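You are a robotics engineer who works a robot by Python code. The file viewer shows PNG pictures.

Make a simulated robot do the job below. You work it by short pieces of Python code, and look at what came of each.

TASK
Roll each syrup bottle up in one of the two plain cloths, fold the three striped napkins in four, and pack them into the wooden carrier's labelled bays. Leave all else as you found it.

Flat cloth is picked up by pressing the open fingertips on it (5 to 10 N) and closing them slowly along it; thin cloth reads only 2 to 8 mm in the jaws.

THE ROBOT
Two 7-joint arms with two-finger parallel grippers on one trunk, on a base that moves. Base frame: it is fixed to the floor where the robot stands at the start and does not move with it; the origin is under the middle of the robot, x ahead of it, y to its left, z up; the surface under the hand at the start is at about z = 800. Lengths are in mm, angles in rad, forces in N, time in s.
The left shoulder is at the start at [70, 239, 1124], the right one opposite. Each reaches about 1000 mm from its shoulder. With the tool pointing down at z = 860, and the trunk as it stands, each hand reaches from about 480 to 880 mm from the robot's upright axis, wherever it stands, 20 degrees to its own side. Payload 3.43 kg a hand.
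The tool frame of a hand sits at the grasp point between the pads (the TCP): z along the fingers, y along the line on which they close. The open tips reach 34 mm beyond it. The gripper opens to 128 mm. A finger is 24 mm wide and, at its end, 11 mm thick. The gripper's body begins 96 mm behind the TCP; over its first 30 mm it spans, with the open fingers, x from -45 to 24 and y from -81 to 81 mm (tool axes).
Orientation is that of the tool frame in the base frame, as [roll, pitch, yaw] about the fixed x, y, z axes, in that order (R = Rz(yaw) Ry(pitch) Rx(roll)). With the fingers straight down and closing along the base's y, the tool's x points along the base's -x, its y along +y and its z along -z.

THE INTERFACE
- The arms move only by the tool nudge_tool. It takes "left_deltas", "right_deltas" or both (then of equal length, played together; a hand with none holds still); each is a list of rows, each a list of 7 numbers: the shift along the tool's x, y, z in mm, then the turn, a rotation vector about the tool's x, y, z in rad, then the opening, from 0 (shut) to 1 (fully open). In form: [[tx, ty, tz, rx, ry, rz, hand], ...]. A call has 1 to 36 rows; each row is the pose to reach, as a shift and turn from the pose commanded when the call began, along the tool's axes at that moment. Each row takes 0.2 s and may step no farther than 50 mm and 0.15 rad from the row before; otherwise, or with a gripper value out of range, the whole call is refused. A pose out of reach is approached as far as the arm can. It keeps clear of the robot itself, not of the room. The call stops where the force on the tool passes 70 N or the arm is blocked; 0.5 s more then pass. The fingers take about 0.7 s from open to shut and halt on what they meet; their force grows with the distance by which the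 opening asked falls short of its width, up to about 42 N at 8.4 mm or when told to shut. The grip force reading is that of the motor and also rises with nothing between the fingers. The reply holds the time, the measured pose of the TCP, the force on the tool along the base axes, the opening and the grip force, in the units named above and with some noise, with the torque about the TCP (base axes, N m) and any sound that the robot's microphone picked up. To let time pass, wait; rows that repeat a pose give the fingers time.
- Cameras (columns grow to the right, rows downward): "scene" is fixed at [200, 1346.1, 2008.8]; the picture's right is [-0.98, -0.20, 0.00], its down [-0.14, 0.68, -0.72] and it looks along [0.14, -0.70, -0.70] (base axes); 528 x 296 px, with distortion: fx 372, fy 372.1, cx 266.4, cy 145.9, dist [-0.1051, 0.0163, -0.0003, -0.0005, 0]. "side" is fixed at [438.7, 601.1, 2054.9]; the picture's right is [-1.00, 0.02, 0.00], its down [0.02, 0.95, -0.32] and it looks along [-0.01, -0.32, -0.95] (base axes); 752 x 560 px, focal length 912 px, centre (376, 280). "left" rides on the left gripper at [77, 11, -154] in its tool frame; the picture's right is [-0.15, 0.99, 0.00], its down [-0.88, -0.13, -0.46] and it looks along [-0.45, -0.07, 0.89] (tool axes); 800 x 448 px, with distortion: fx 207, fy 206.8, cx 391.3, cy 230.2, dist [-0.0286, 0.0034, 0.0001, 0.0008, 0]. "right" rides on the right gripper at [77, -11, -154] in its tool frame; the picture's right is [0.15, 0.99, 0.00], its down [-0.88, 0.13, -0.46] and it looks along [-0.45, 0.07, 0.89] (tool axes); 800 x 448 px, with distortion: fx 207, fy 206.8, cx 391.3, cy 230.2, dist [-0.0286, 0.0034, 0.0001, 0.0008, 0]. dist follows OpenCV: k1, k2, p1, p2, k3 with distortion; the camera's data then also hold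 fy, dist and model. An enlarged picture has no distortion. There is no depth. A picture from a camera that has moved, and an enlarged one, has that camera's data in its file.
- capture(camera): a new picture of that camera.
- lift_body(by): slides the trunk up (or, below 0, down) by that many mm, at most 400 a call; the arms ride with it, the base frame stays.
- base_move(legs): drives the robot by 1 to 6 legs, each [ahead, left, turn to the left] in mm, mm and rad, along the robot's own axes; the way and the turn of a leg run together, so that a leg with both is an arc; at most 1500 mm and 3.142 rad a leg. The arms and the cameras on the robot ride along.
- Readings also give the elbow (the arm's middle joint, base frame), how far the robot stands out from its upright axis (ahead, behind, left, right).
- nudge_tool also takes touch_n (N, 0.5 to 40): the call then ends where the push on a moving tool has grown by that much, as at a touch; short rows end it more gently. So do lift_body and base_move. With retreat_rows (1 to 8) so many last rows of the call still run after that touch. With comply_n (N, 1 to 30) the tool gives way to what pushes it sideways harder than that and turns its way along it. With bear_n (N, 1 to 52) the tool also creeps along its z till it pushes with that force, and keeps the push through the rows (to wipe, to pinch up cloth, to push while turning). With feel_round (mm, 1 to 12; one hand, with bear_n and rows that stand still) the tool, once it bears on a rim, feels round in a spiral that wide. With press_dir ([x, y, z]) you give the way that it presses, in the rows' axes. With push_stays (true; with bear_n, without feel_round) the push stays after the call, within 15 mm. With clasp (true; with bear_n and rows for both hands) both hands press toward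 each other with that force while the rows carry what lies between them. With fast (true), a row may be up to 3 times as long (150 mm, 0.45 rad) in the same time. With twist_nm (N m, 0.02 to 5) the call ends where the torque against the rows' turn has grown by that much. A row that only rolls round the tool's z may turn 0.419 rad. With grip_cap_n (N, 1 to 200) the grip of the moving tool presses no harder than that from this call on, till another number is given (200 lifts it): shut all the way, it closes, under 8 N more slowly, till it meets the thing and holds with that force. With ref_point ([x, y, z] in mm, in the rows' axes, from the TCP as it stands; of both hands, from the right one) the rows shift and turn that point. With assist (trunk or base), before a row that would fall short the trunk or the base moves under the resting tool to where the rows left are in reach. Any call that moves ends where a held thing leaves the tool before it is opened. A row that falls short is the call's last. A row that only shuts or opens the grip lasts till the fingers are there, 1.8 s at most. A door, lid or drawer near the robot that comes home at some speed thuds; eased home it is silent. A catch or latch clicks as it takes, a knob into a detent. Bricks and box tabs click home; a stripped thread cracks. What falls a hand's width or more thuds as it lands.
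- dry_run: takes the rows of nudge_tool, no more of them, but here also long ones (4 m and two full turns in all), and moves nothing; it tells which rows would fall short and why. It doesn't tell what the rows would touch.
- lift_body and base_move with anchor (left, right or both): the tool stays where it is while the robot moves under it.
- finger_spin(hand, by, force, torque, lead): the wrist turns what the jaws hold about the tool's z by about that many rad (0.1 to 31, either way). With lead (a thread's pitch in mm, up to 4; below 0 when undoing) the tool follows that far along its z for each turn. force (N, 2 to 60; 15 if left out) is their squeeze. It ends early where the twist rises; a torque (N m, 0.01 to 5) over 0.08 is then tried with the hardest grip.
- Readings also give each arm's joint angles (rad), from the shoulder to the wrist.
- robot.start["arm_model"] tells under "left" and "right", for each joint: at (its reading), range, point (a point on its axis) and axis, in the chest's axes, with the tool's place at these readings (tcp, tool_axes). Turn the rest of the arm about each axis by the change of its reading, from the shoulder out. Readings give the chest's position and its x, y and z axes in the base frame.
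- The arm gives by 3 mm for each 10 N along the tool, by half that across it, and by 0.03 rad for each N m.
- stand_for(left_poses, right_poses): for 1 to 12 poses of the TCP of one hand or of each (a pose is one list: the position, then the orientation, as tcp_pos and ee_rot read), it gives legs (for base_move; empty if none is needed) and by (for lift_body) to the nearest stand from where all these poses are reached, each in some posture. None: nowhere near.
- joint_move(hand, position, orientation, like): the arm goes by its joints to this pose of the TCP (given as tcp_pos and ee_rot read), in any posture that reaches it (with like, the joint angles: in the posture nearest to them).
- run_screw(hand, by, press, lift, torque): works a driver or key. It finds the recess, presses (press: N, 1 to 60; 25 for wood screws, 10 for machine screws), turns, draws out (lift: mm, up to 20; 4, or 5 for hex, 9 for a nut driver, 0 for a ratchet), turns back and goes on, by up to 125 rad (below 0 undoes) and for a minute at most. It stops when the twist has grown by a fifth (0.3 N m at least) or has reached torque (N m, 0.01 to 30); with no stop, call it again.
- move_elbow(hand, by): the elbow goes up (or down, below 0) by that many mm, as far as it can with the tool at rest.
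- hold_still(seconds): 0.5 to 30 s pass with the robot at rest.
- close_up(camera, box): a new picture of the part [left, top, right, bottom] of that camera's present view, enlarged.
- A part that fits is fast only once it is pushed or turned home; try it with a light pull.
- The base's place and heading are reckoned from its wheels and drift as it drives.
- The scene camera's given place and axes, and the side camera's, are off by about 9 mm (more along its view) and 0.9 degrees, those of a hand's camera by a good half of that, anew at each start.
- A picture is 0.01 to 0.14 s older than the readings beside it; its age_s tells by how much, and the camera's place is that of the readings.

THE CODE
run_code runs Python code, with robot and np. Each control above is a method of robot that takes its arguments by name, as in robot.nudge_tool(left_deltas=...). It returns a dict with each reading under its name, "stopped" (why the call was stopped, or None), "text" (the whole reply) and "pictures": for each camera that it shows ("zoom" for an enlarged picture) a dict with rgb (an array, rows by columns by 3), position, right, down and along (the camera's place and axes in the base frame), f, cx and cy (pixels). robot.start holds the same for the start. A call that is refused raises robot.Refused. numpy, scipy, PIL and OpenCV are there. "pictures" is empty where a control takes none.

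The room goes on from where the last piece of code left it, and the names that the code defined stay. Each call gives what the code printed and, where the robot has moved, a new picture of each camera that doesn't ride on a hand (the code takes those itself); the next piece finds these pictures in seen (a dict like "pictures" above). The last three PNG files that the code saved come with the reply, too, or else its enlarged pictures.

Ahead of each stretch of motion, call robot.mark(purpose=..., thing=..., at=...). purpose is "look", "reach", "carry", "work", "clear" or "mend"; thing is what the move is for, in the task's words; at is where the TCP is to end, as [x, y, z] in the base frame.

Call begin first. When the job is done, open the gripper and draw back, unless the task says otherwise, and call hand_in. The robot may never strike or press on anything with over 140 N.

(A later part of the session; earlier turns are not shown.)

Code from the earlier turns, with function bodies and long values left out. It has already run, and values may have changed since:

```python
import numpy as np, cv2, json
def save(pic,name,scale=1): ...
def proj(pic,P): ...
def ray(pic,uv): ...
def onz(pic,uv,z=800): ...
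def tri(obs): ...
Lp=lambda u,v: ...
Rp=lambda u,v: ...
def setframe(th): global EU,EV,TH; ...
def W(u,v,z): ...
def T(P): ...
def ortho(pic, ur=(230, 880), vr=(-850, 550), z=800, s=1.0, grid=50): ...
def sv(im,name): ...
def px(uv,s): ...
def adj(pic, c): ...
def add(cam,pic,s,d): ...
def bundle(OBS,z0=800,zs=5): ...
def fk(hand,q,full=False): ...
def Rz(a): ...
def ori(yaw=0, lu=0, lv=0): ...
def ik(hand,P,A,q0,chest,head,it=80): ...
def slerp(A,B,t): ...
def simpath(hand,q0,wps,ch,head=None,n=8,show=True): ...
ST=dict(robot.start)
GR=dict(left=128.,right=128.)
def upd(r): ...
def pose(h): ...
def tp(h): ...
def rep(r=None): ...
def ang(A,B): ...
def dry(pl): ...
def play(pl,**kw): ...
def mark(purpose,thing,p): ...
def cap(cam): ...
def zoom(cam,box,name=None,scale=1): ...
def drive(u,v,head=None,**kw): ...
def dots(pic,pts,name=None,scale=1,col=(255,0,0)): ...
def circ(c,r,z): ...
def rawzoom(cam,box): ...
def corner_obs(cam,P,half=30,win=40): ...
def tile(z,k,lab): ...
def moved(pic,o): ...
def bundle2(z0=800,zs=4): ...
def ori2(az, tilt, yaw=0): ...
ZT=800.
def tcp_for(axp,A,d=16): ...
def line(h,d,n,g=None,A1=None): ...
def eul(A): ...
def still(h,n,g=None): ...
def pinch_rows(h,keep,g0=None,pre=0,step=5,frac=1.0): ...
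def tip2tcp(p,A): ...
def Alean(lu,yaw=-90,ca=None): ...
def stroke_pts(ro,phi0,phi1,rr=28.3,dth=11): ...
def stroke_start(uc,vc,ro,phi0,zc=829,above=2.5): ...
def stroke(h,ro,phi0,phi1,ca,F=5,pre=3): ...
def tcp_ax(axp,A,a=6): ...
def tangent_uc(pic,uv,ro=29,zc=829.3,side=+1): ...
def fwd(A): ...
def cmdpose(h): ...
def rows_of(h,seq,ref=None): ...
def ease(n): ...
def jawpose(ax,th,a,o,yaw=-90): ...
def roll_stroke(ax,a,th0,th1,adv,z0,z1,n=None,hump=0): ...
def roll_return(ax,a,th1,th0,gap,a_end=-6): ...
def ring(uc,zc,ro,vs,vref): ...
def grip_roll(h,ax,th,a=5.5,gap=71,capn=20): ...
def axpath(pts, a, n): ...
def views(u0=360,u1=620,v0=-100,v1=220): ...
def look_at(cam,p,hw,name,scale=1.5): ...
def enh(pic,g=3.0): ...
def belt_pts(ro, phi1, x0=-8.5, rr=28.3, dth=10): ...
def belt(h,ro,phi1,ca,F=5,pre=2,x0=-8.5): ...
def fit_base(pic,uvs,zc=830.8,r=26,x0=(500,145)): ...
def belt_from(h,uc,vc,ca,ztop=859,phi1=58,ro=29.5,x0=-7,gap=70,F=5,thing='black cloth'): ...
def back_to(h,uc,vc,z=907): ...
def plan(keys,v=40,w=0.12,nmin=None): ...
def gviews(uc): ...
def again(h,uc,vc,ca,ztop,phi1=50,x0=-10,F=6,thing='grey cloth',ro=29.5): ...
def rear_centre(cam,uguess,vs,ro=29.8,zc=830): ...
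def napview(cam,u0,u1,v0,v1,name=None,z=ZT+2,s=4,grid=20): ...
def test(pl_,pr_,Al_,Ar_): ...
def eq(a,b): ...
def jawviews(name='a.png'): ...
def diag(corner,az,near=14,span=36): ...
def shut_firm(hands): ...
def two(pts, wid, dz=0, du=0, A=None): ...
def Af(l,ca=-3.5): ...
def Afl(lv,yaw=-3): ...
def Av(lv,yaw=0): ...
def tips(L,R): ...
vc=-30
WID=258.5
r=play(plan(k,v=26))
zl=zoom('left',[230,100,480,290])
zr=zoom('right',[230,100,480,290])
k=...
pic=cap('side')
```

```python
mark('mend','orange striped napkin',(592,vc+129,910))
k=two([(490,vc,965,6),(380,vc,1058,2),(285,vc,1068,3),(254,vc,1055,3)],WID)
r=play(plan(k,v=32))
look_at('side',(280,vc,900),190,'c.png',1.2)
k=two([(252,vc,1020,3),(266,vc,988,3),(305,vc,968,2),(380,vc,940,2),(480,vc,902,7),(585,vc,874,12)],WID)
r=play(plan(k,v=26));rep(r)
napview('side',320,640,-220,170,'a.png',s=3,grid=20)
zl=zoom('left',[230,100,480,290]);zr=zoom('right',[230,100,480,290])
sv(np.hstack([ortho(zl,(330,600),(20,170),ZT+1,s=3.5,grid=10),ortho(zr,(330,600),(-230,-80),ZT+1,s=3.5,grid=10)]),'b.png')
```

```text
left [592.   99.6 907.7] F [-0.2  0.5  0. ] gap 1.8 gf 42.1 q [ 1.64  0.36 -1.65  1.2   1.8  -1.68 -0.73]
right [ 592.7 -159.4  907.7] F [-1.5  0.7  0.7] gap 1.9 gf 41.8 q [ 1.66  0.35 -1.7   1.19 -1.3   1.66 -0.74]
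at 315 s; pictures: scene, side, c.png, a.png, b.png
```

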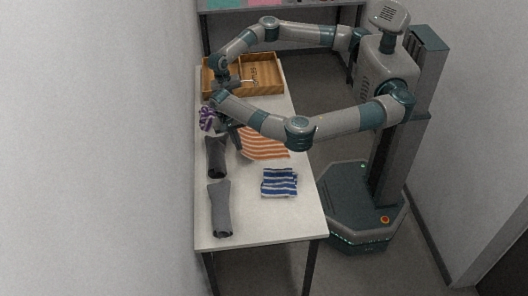

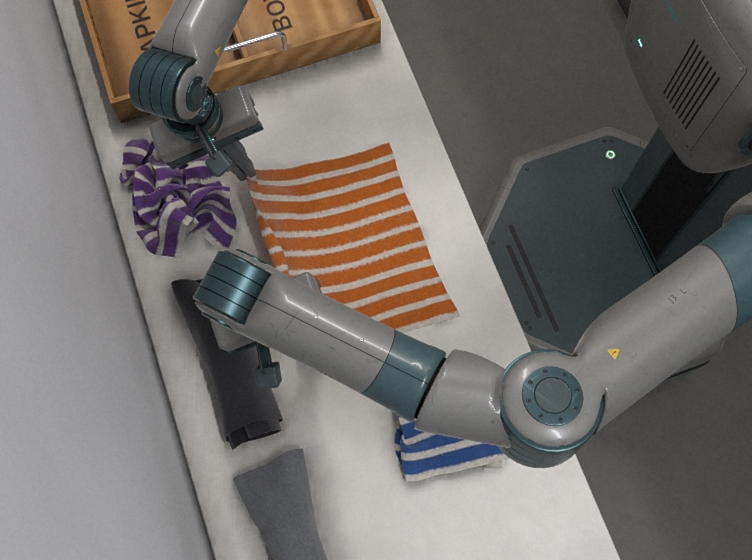

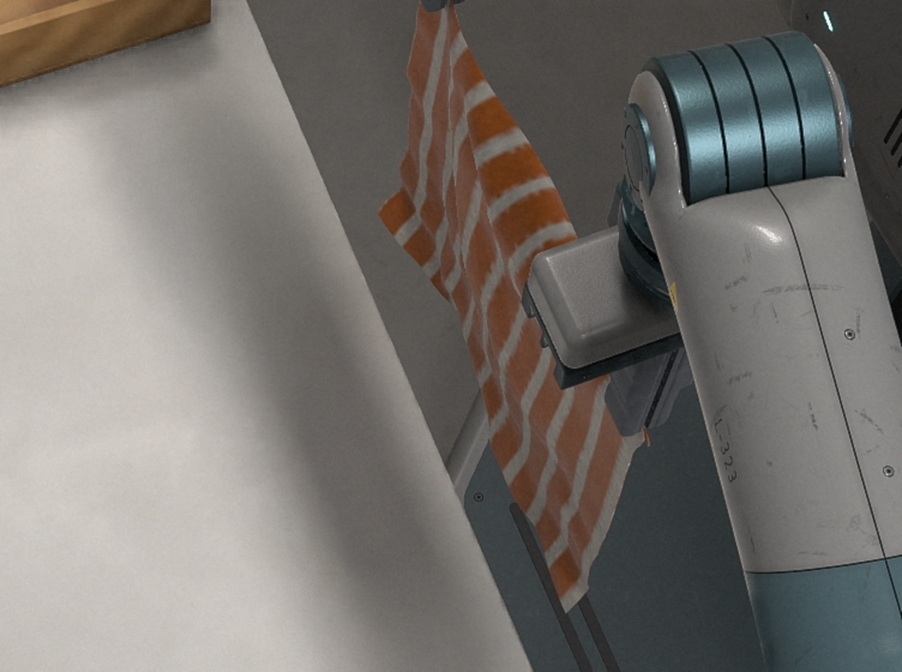

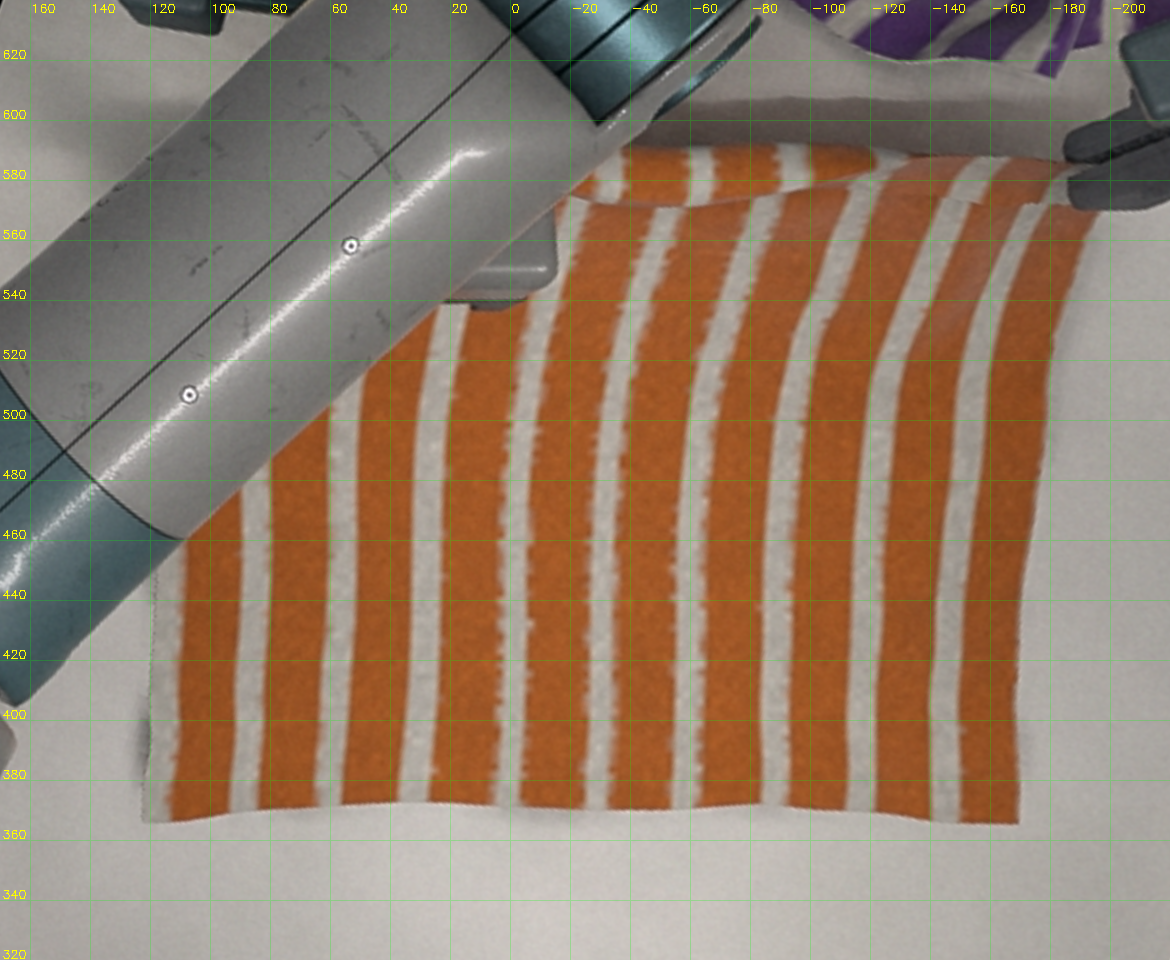

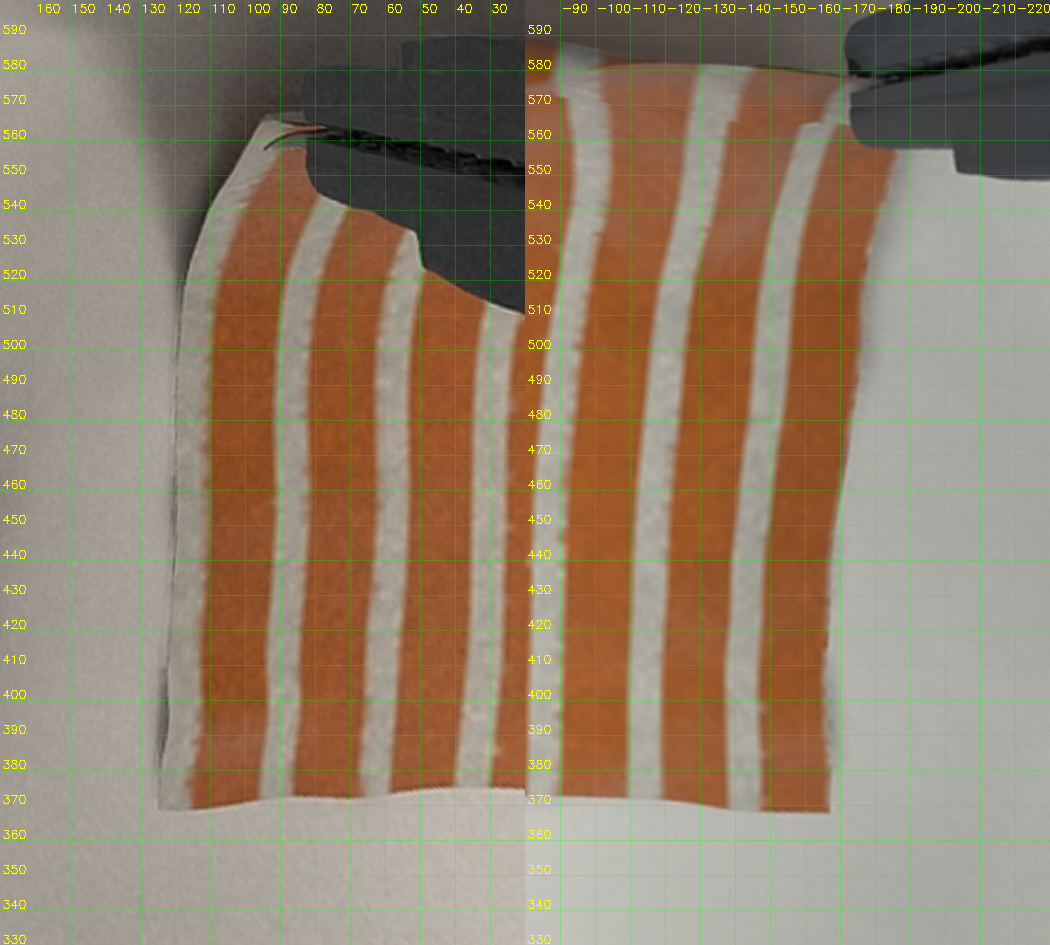

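```python
vc=-22
mark('work','orange striped napkin',(413,vc+129,836))
k=two([(540,-27,886,12),(475,-24,870,10),(412,vc,836,6),(413,vc,803.5,0)],WID-1,du=-3)
r=play(plan(k,v=20));rep(r)
jawviews('a.png')
seq={}
for h in('left','right'):
    P,A=pose(h);p=T(P);P=W(p[0],p[1],835.2);A=ori(-90)
    seq[h]=[(P-EU*(g-2)/2,A,g) for g in (2,14,22,30,38,42)]
    seq[h][0]=(P,A,0)
r=play(seq);rep(r)
jawviews('b.png')
```

```text
left [411.3 107.4 837.8] F [ 0.6 -0.3  0.6] gap 1.8 gf 42.0 q [ 1.58  0.64 -1.72  2.1   1.5  -1.44 -0.11]
right [ 414.4 -150.6  838. ] F [-1.   0.3  1.8] gap 1.9 gf 41.7 q [ 1.64  0.57 -1.79  2.06 -1.61  1.38 -0.08]
left [391.5 107.  835.8] F [ 1.6 -1.1  2.6] gap 42.1 gf 0.1 q [ 1.57  0.65 -1.72  2.15  1.49 -1.45 -0.05]
right [ 394.7 -150.1  836.8] F [0.3 1.1 4.6] gap 41.9 gf 0.1 q [ 1.64  0.58 -1.79  2.13 -1.63  1.39 -0.02]
at 320 s; pictures: scene, side, a.png, b.png
```

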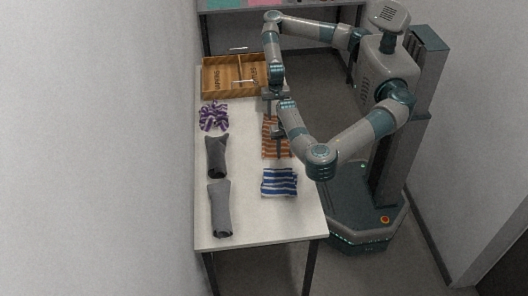

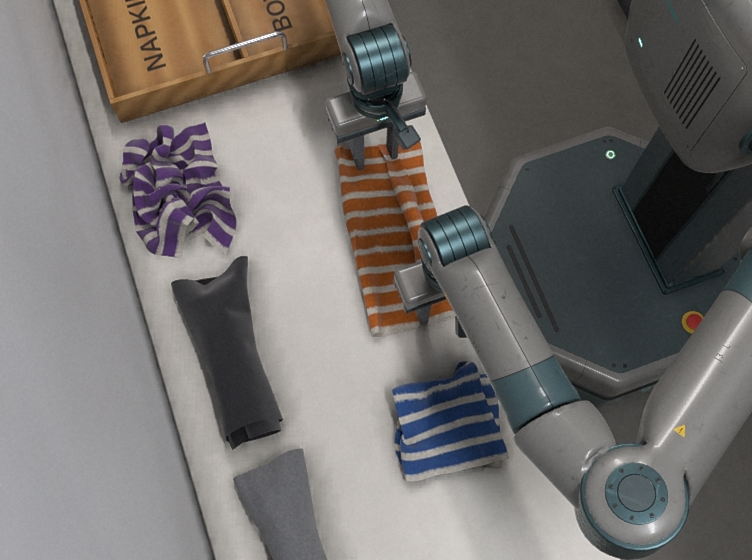

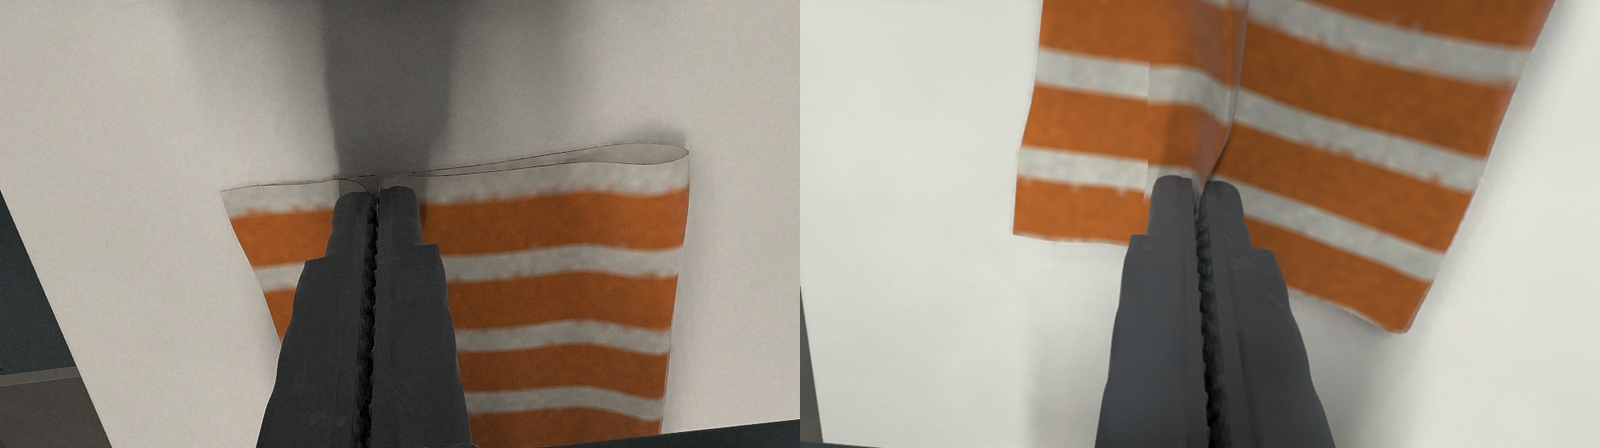

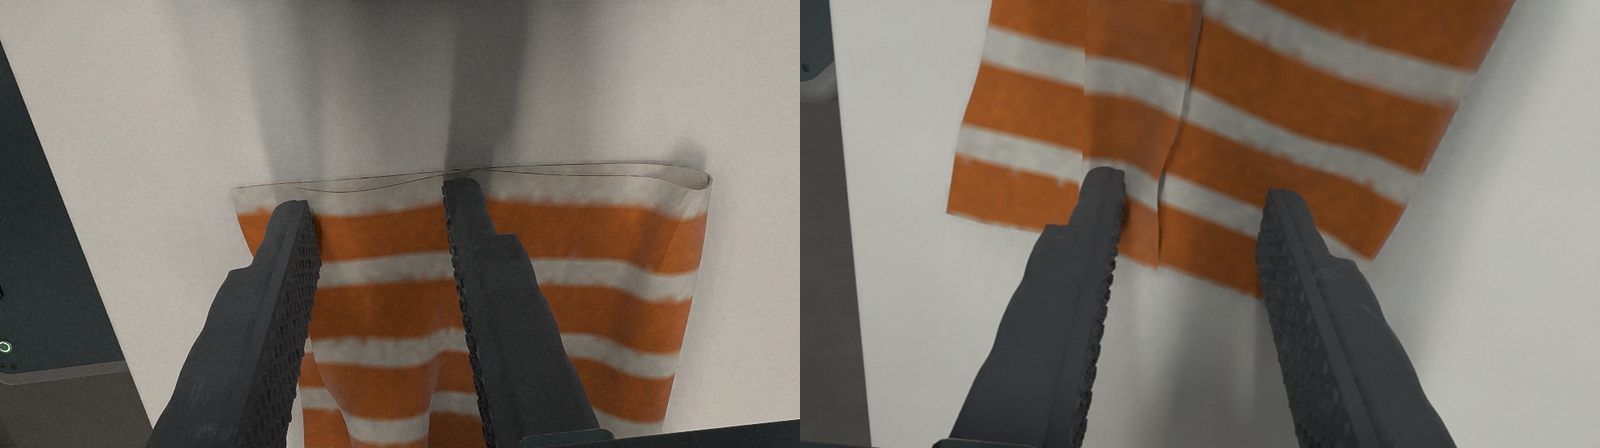

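```python
zl=zoom('left',[280,130,500,300]);zr=zoom('right',[290,100,520,290])
sv(np.hstack([ortho(zl,(310,510),(0,140),ZT+1,s=4.5,grid=10),ortho(zr,(310,510),(-190,-50),ZT+1,s=4.5,grid=10)]),'b.png')
napview('side',300,540,-220,170,'a.png',s=3,grid=20)
print(T(ST['left_wrist_torque']),T(ST['right_wrist_torque']))
```

```text
[0.11 0.24 0.02] [-0.13 -0.05  0.  ]
at 320 s; pictures: b.png, a.png
```

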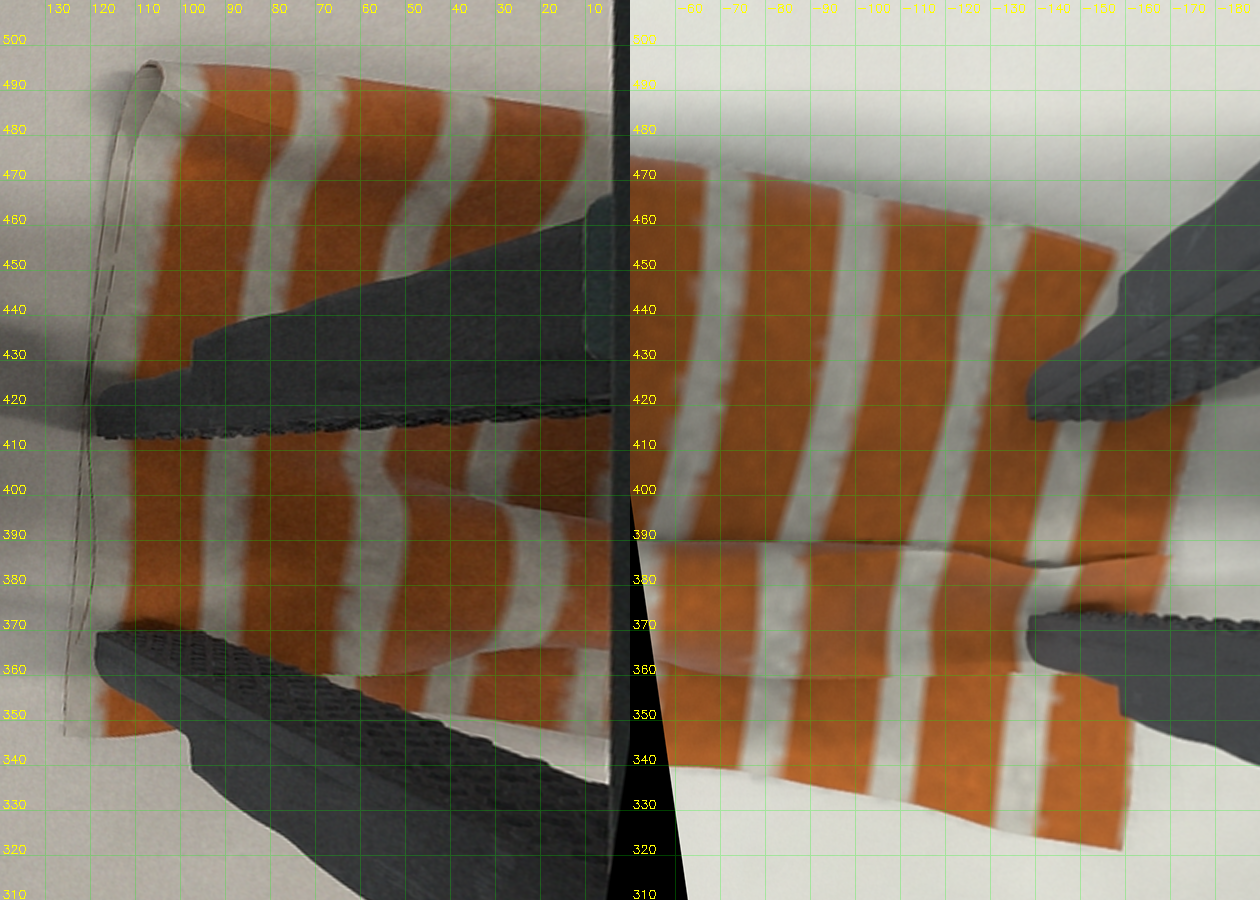

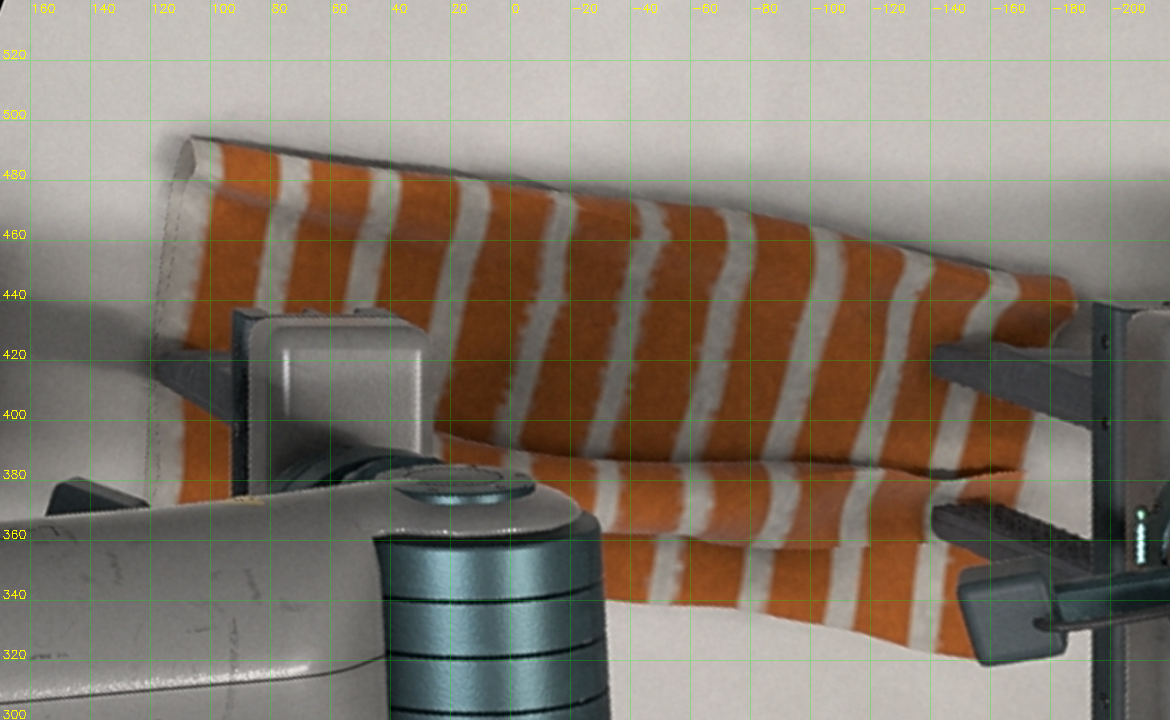

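```python
mark('mend','orange striped napkin',(414,-150,836))
g0=42
sched=[(0,0.015),(0,0.028),(0,0.028),(4,0.026),(8,0.022),(12,0.016),(16,0.009),(21,0.005),(26,0.004),(31,0.003),(36,0.003),(41,0.003)]
rows=[[0,d/2+34*rx,0,rx,0,0,(g0+d)/128] for d,rx in sched]
r=upd(robot.nudge_tool(right_deltas=rows,bear_n=6));GR['right']=83;rep(r)
zr=zoom('right',[260,100,540,290])
sv(ortho(zr,(310,530),(-200,-50),ZT+1,s=4.5,grid=10),'b.png')
napview('side',300,540,-220,170,'a.png',s=3,grid=20)
```

```text
left [391.5 107.1 835.8] F [ 1.1 -1.1  2.3] gap 42.1 gf 0.0 q [ 1.57  0.65 -1.72  2.15  1.49 -1.45 -0.06]
right [ 414.  -150.4  835.8] F [-1.5  0.7  5.5] gap 82.6 gf 0.0 q [ 1.63  0.57 -1.78  2.06 -1.61  1.39 -0.08]
at 323 s; pictures: scene, side, b.png, a.png
```

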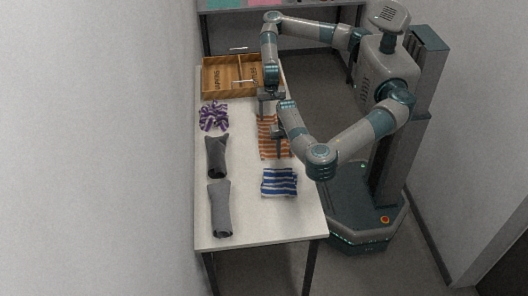

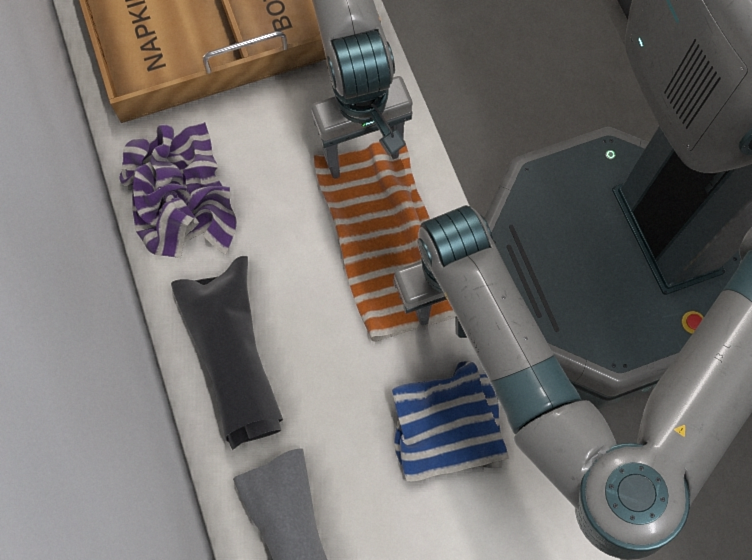

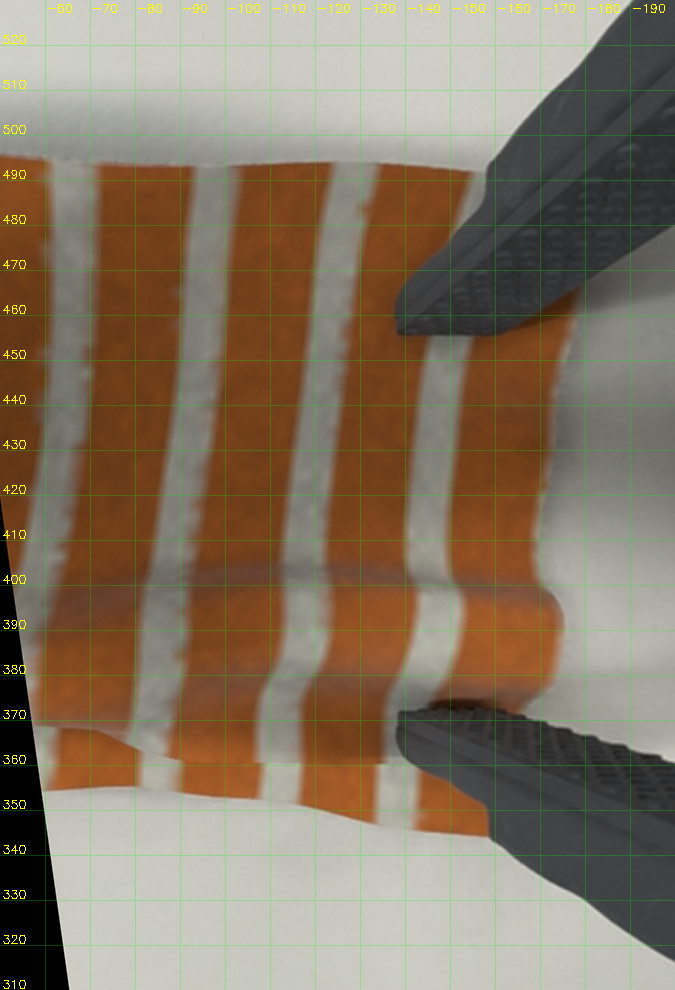

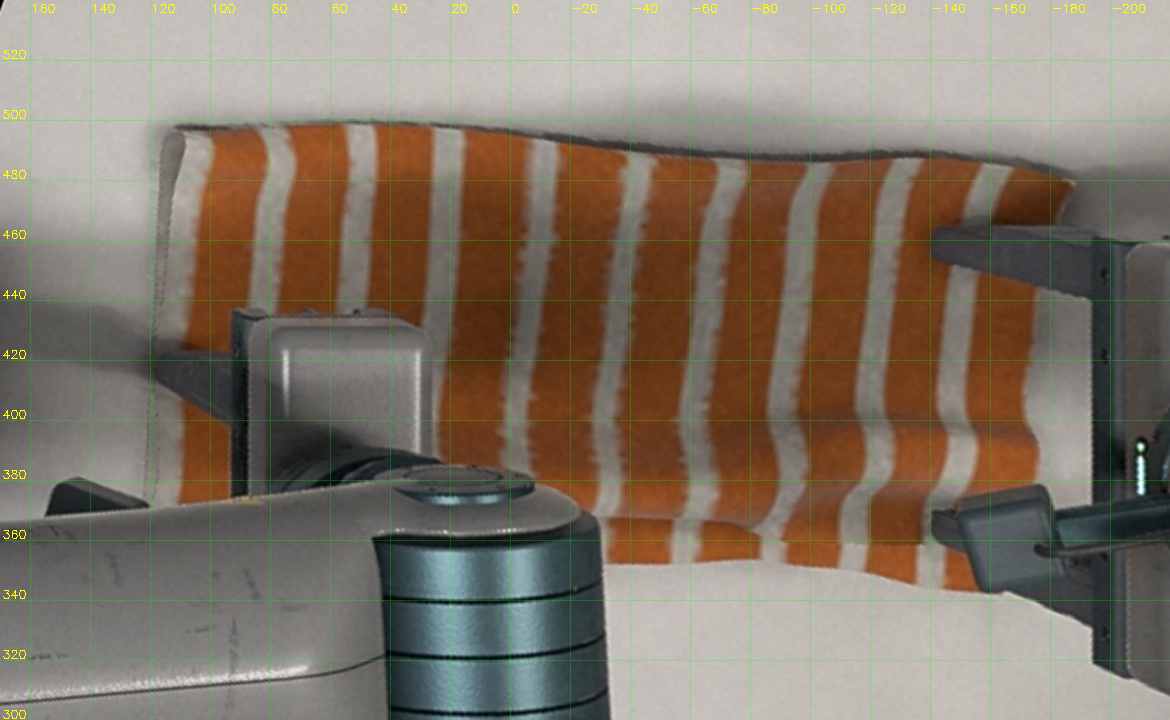

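```python
rows=[[0,d/2,0,0,0,0,(83+d)/128] for d in (4,8,12)]
r=upd(robot.nudge_tool(right_deltas=rows,bear_n=5));GR['right']=95
mark('reach','orange striped napkin',(422,-27,835))
A=ori(-4)
pl=plan({'left':[((392,106,862),ori(-88),46),((405,50,895),ori(-45),75),((420,-20,885),ori(-8),100),((422,-27,862),A,104)],
 'right':[((421,-152,865),ori(-90),95),((470,-225,930),ori(-90),70),((540,-290,955),ori(-90),48),((560,-305,955),ori(-90),42)]},v=30,w=0.13)
d=dry(pl);print(d['text'][:300])
if 'every row' in d['text']:
    r=play(pl);rep(r)
    zl=zoom('left',[250,110,540,300])
    sv(ortho(zl,(310,530),(-200,150),ZT+1,s=3.5,grid=20),'a.png')
    napview('scene',310,530,-200,150,'b.png',s=3.5,grid=20)
    napview('right',590,790,-340,-60,'c.png',s=4,grid=20)
```

```text
15 rows; every row is in reach
every row is in reach
left [422.6 -27.8 861.8] F [ 0.1 -0.1  0.3] gap 105.0 gf 0.2 q [ 1.62  0.31 -1.69  1.9   1.58 -1.45  1.52]
right [ 560.1 -305.5  954.7] F [-0.4  0.8  1. ] gap 42.0 gf 0.0 q [ 1.77  0.74 -1.69  1.59 -1.43  1.58 -0.73]
at 328 s; pictures: scene, side, a.png, b.png, c.png
```

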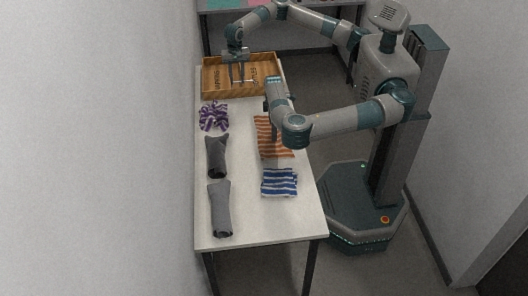

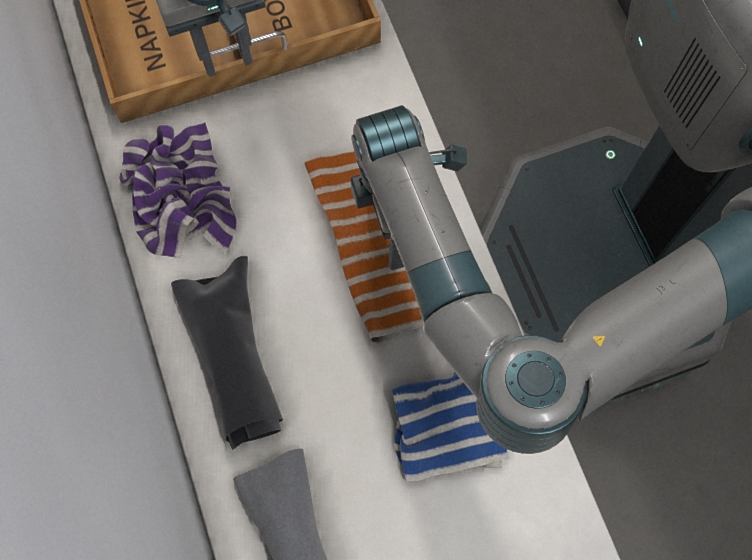

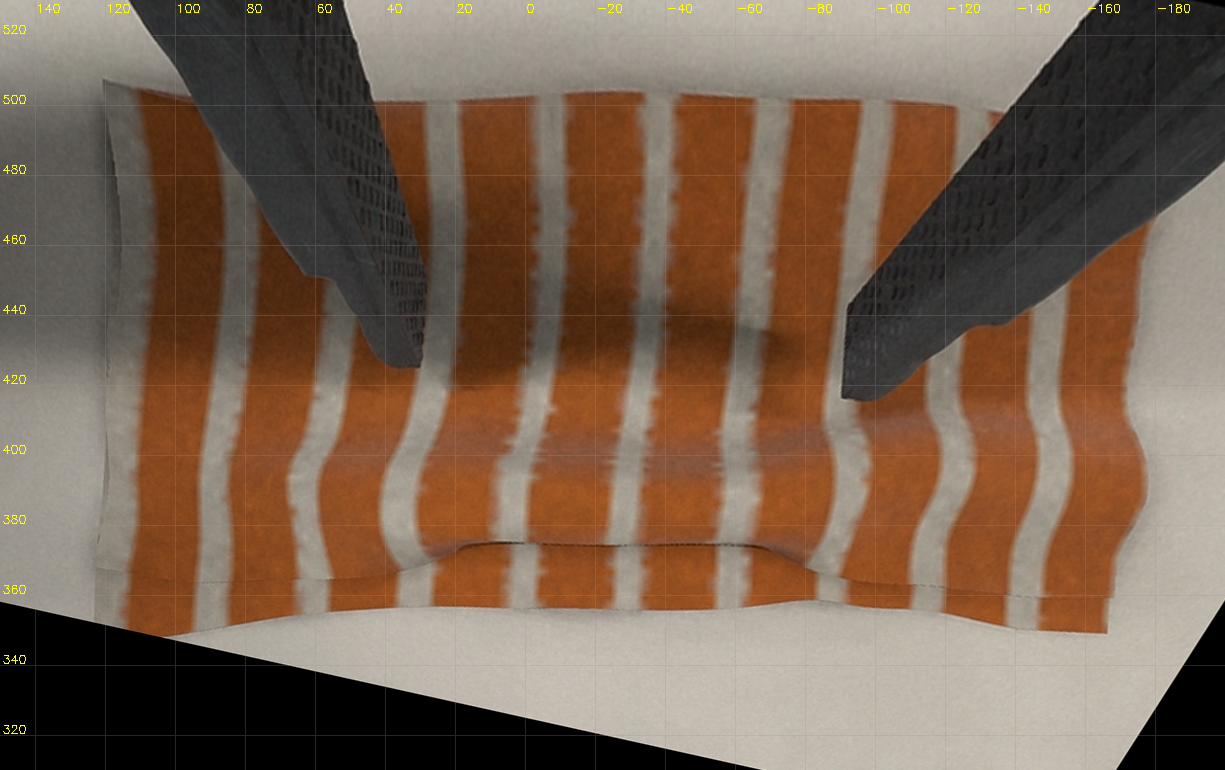

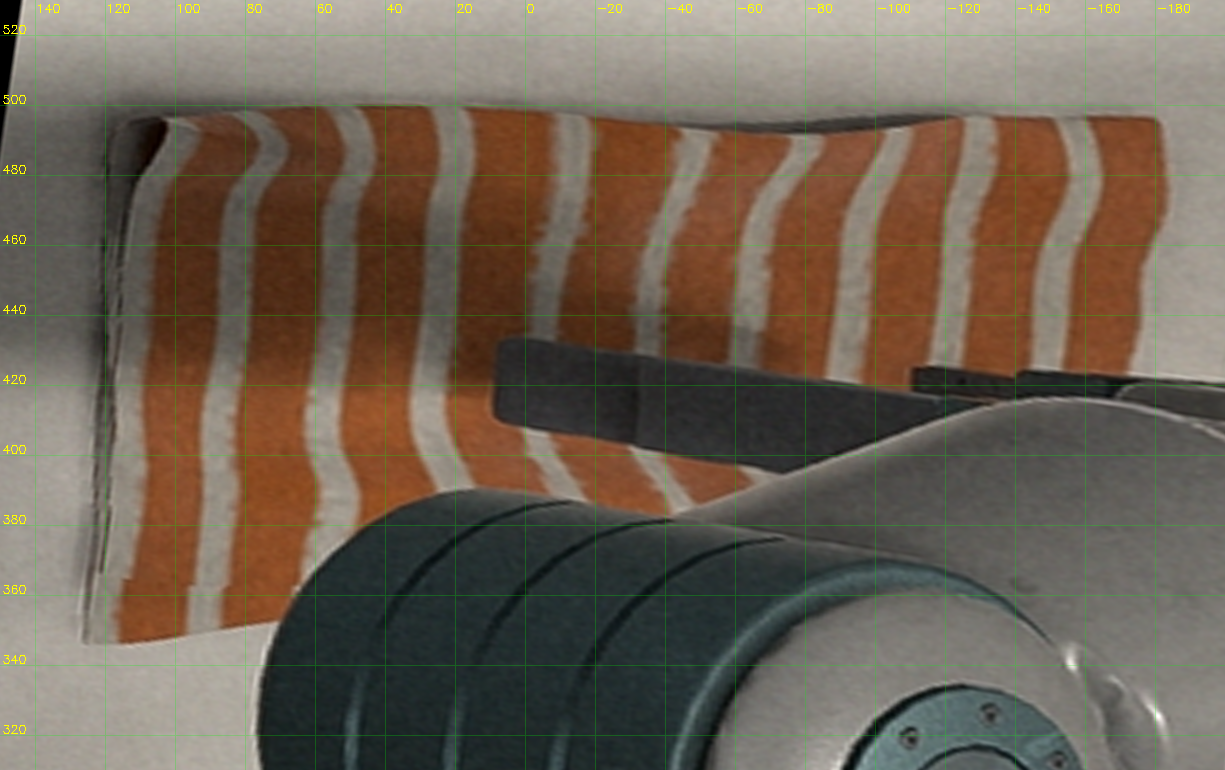

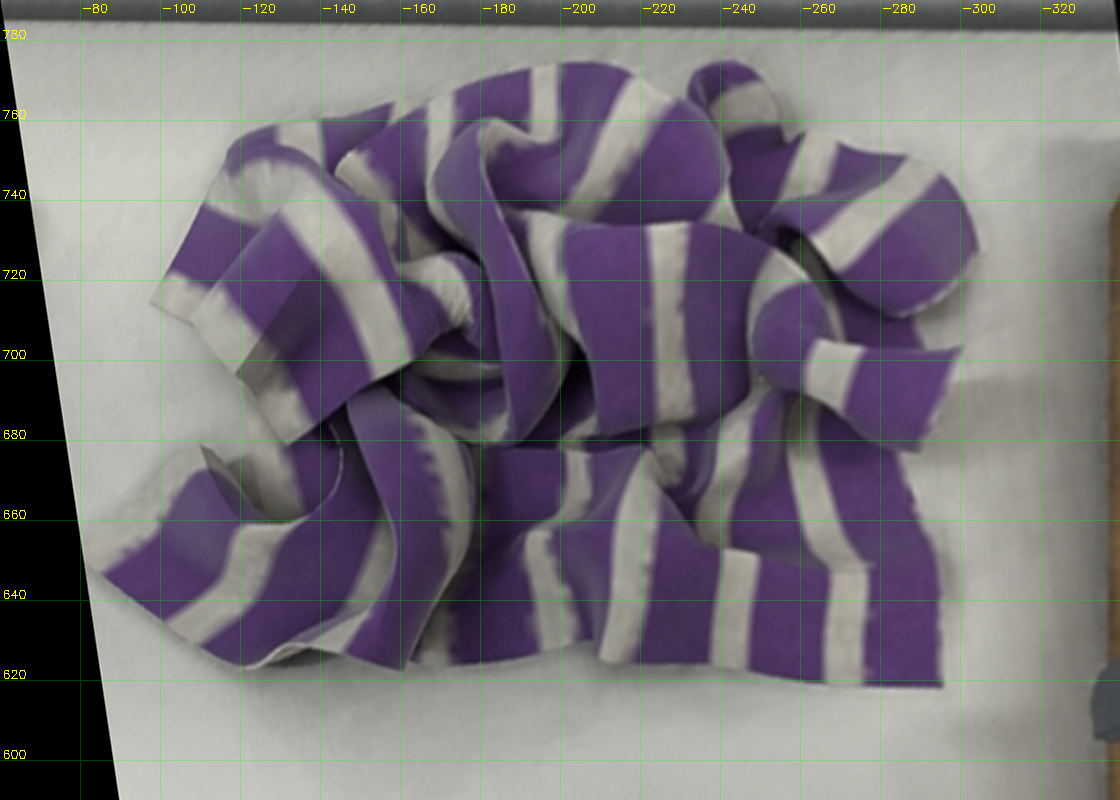

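```python
A=ori(-3.5)
r=play(plan({'left':[((426,-26.5,848),A,84),((426,-26.5,836.5),A,82)]},v=9));rep(r)
rows=[[0,0,0,0,0,0,82/128]]*4+[[0,0,0,0,0,0,g/128] for g in np.linspace(82,42,9)[1:]]
r=upd(robot.nudge_tool(left_deltas=rows,bear_n=9));GR['left']=42;rep(r)
zl=zoom('left',[250,110,540,300],'b.png')
sv(ortho(zl,(310,530),(-200,150),ZT+1,s=3.5,grid=20),'a.png')
look_at('scene',(425,-26,810),45,'c.png')
```

```text
left [425.2 -26.9 836.9] F [ 0.4 -0.4  0. ] gap 83.0 gf 0.1 q [ 1.58  0.31 -1.72  1.89  1.53 -1.44  1.53]
right [ 560.1 -305.5  954.7] F [-0.6  0.8  0.8] gap 42.0 gf 0.1 q [ 1.77  0.74 -1.69  1.59 -1.43  1.58 -0.73]
left [426.  -26.8 835.1] F [-0.4 -0.1  8.9] gap 41.2 gf 0.2 q [ 1.58  0.31 -1.72  1.89  1.53 -1.43  1.52]
right [ 559.9 -305.5  954.9] F [-0.9  0.9  0.8] gap 42.0 gf 0.0 q [ 1.77  0.74 -1.69  1.59 -1.43  1.58 -0.73]
at 337 s; pictures: scene, side, b.png, a.png, c.png
```

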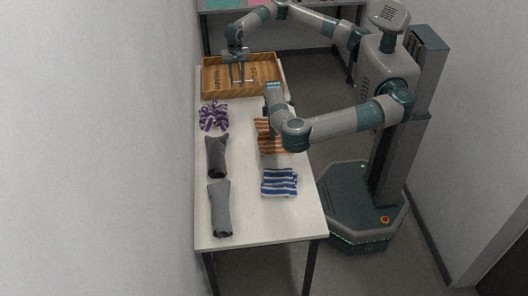

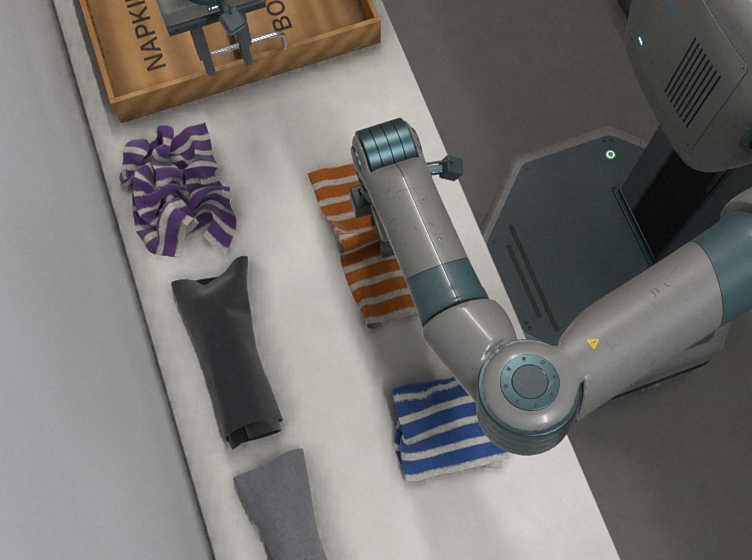

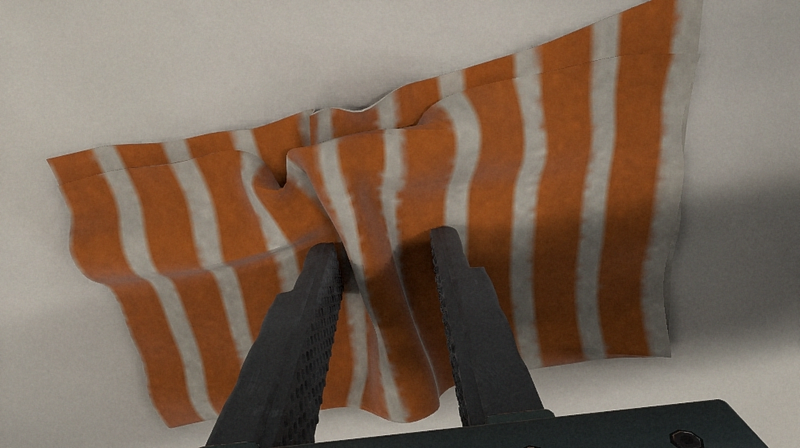

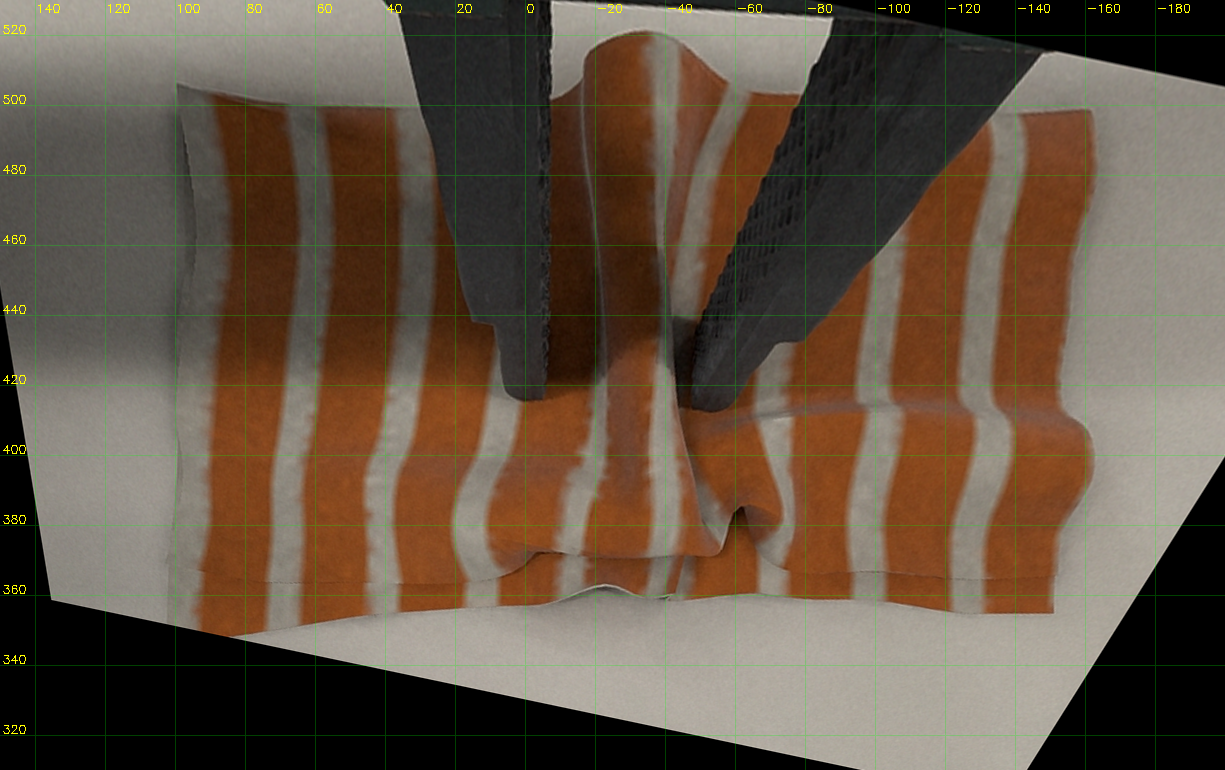

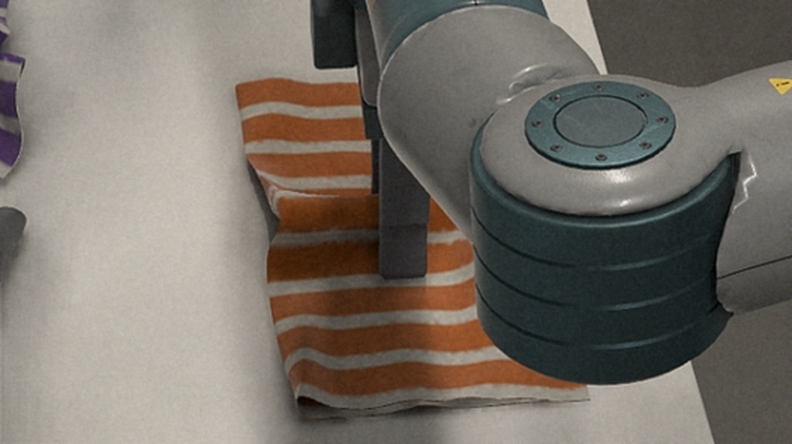

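```python
r=upd(robot.nudge_tool(left_deltas=pinch_rows('left',None,g0=41,step=5),bear_n=9));GR['left']=0;rep(r)
zl=zoom('left',[280,130,500,300],'a.png')
mark('work','orange striped napkin',(426,-26,945))
r=play(plan({'left':[((426,-26.5,848),A,0),((427,-26.5,900),A,0),((428,-24,945),A,0)]},v=16));rep(r)
zl=zoom('left',[280,130,500,300],'b.png')
look_at('scene',(425,-26,860),40,'c.png')
```

```text
left [425.9 -26.8 835.1] F [ 0.   2.  10.5] gap 2.8 gf 42.2 q [ 1.58  0.31 -1.72  1.89  1.52 -1.44  1.52]
right [ 559.7 -305.4  955.2] F [-0.8  1.   1. ] gap 42.0 gf 0.1 q [ 1.77  0.74 -1.69  1.59 -1.43  1.58 -0.73]
left [427.8 -23.  943.8] F [-0.1  0.4 -0.4] gap 2.8 gf 41.8 q [ 1.71  0.33 -1.59  1.88  1.71 -1.56  1.48]
right [ 560.1 -305.5  954.8] F [-0.8  0.8  0.7] gap 42.0 gf 0.2 q [ 1.77  0.74 -1.69  1.59 -1.43  1.58 -0.73]
at 342 s; pictures: scene, side, a.png, b.png, c.png
```

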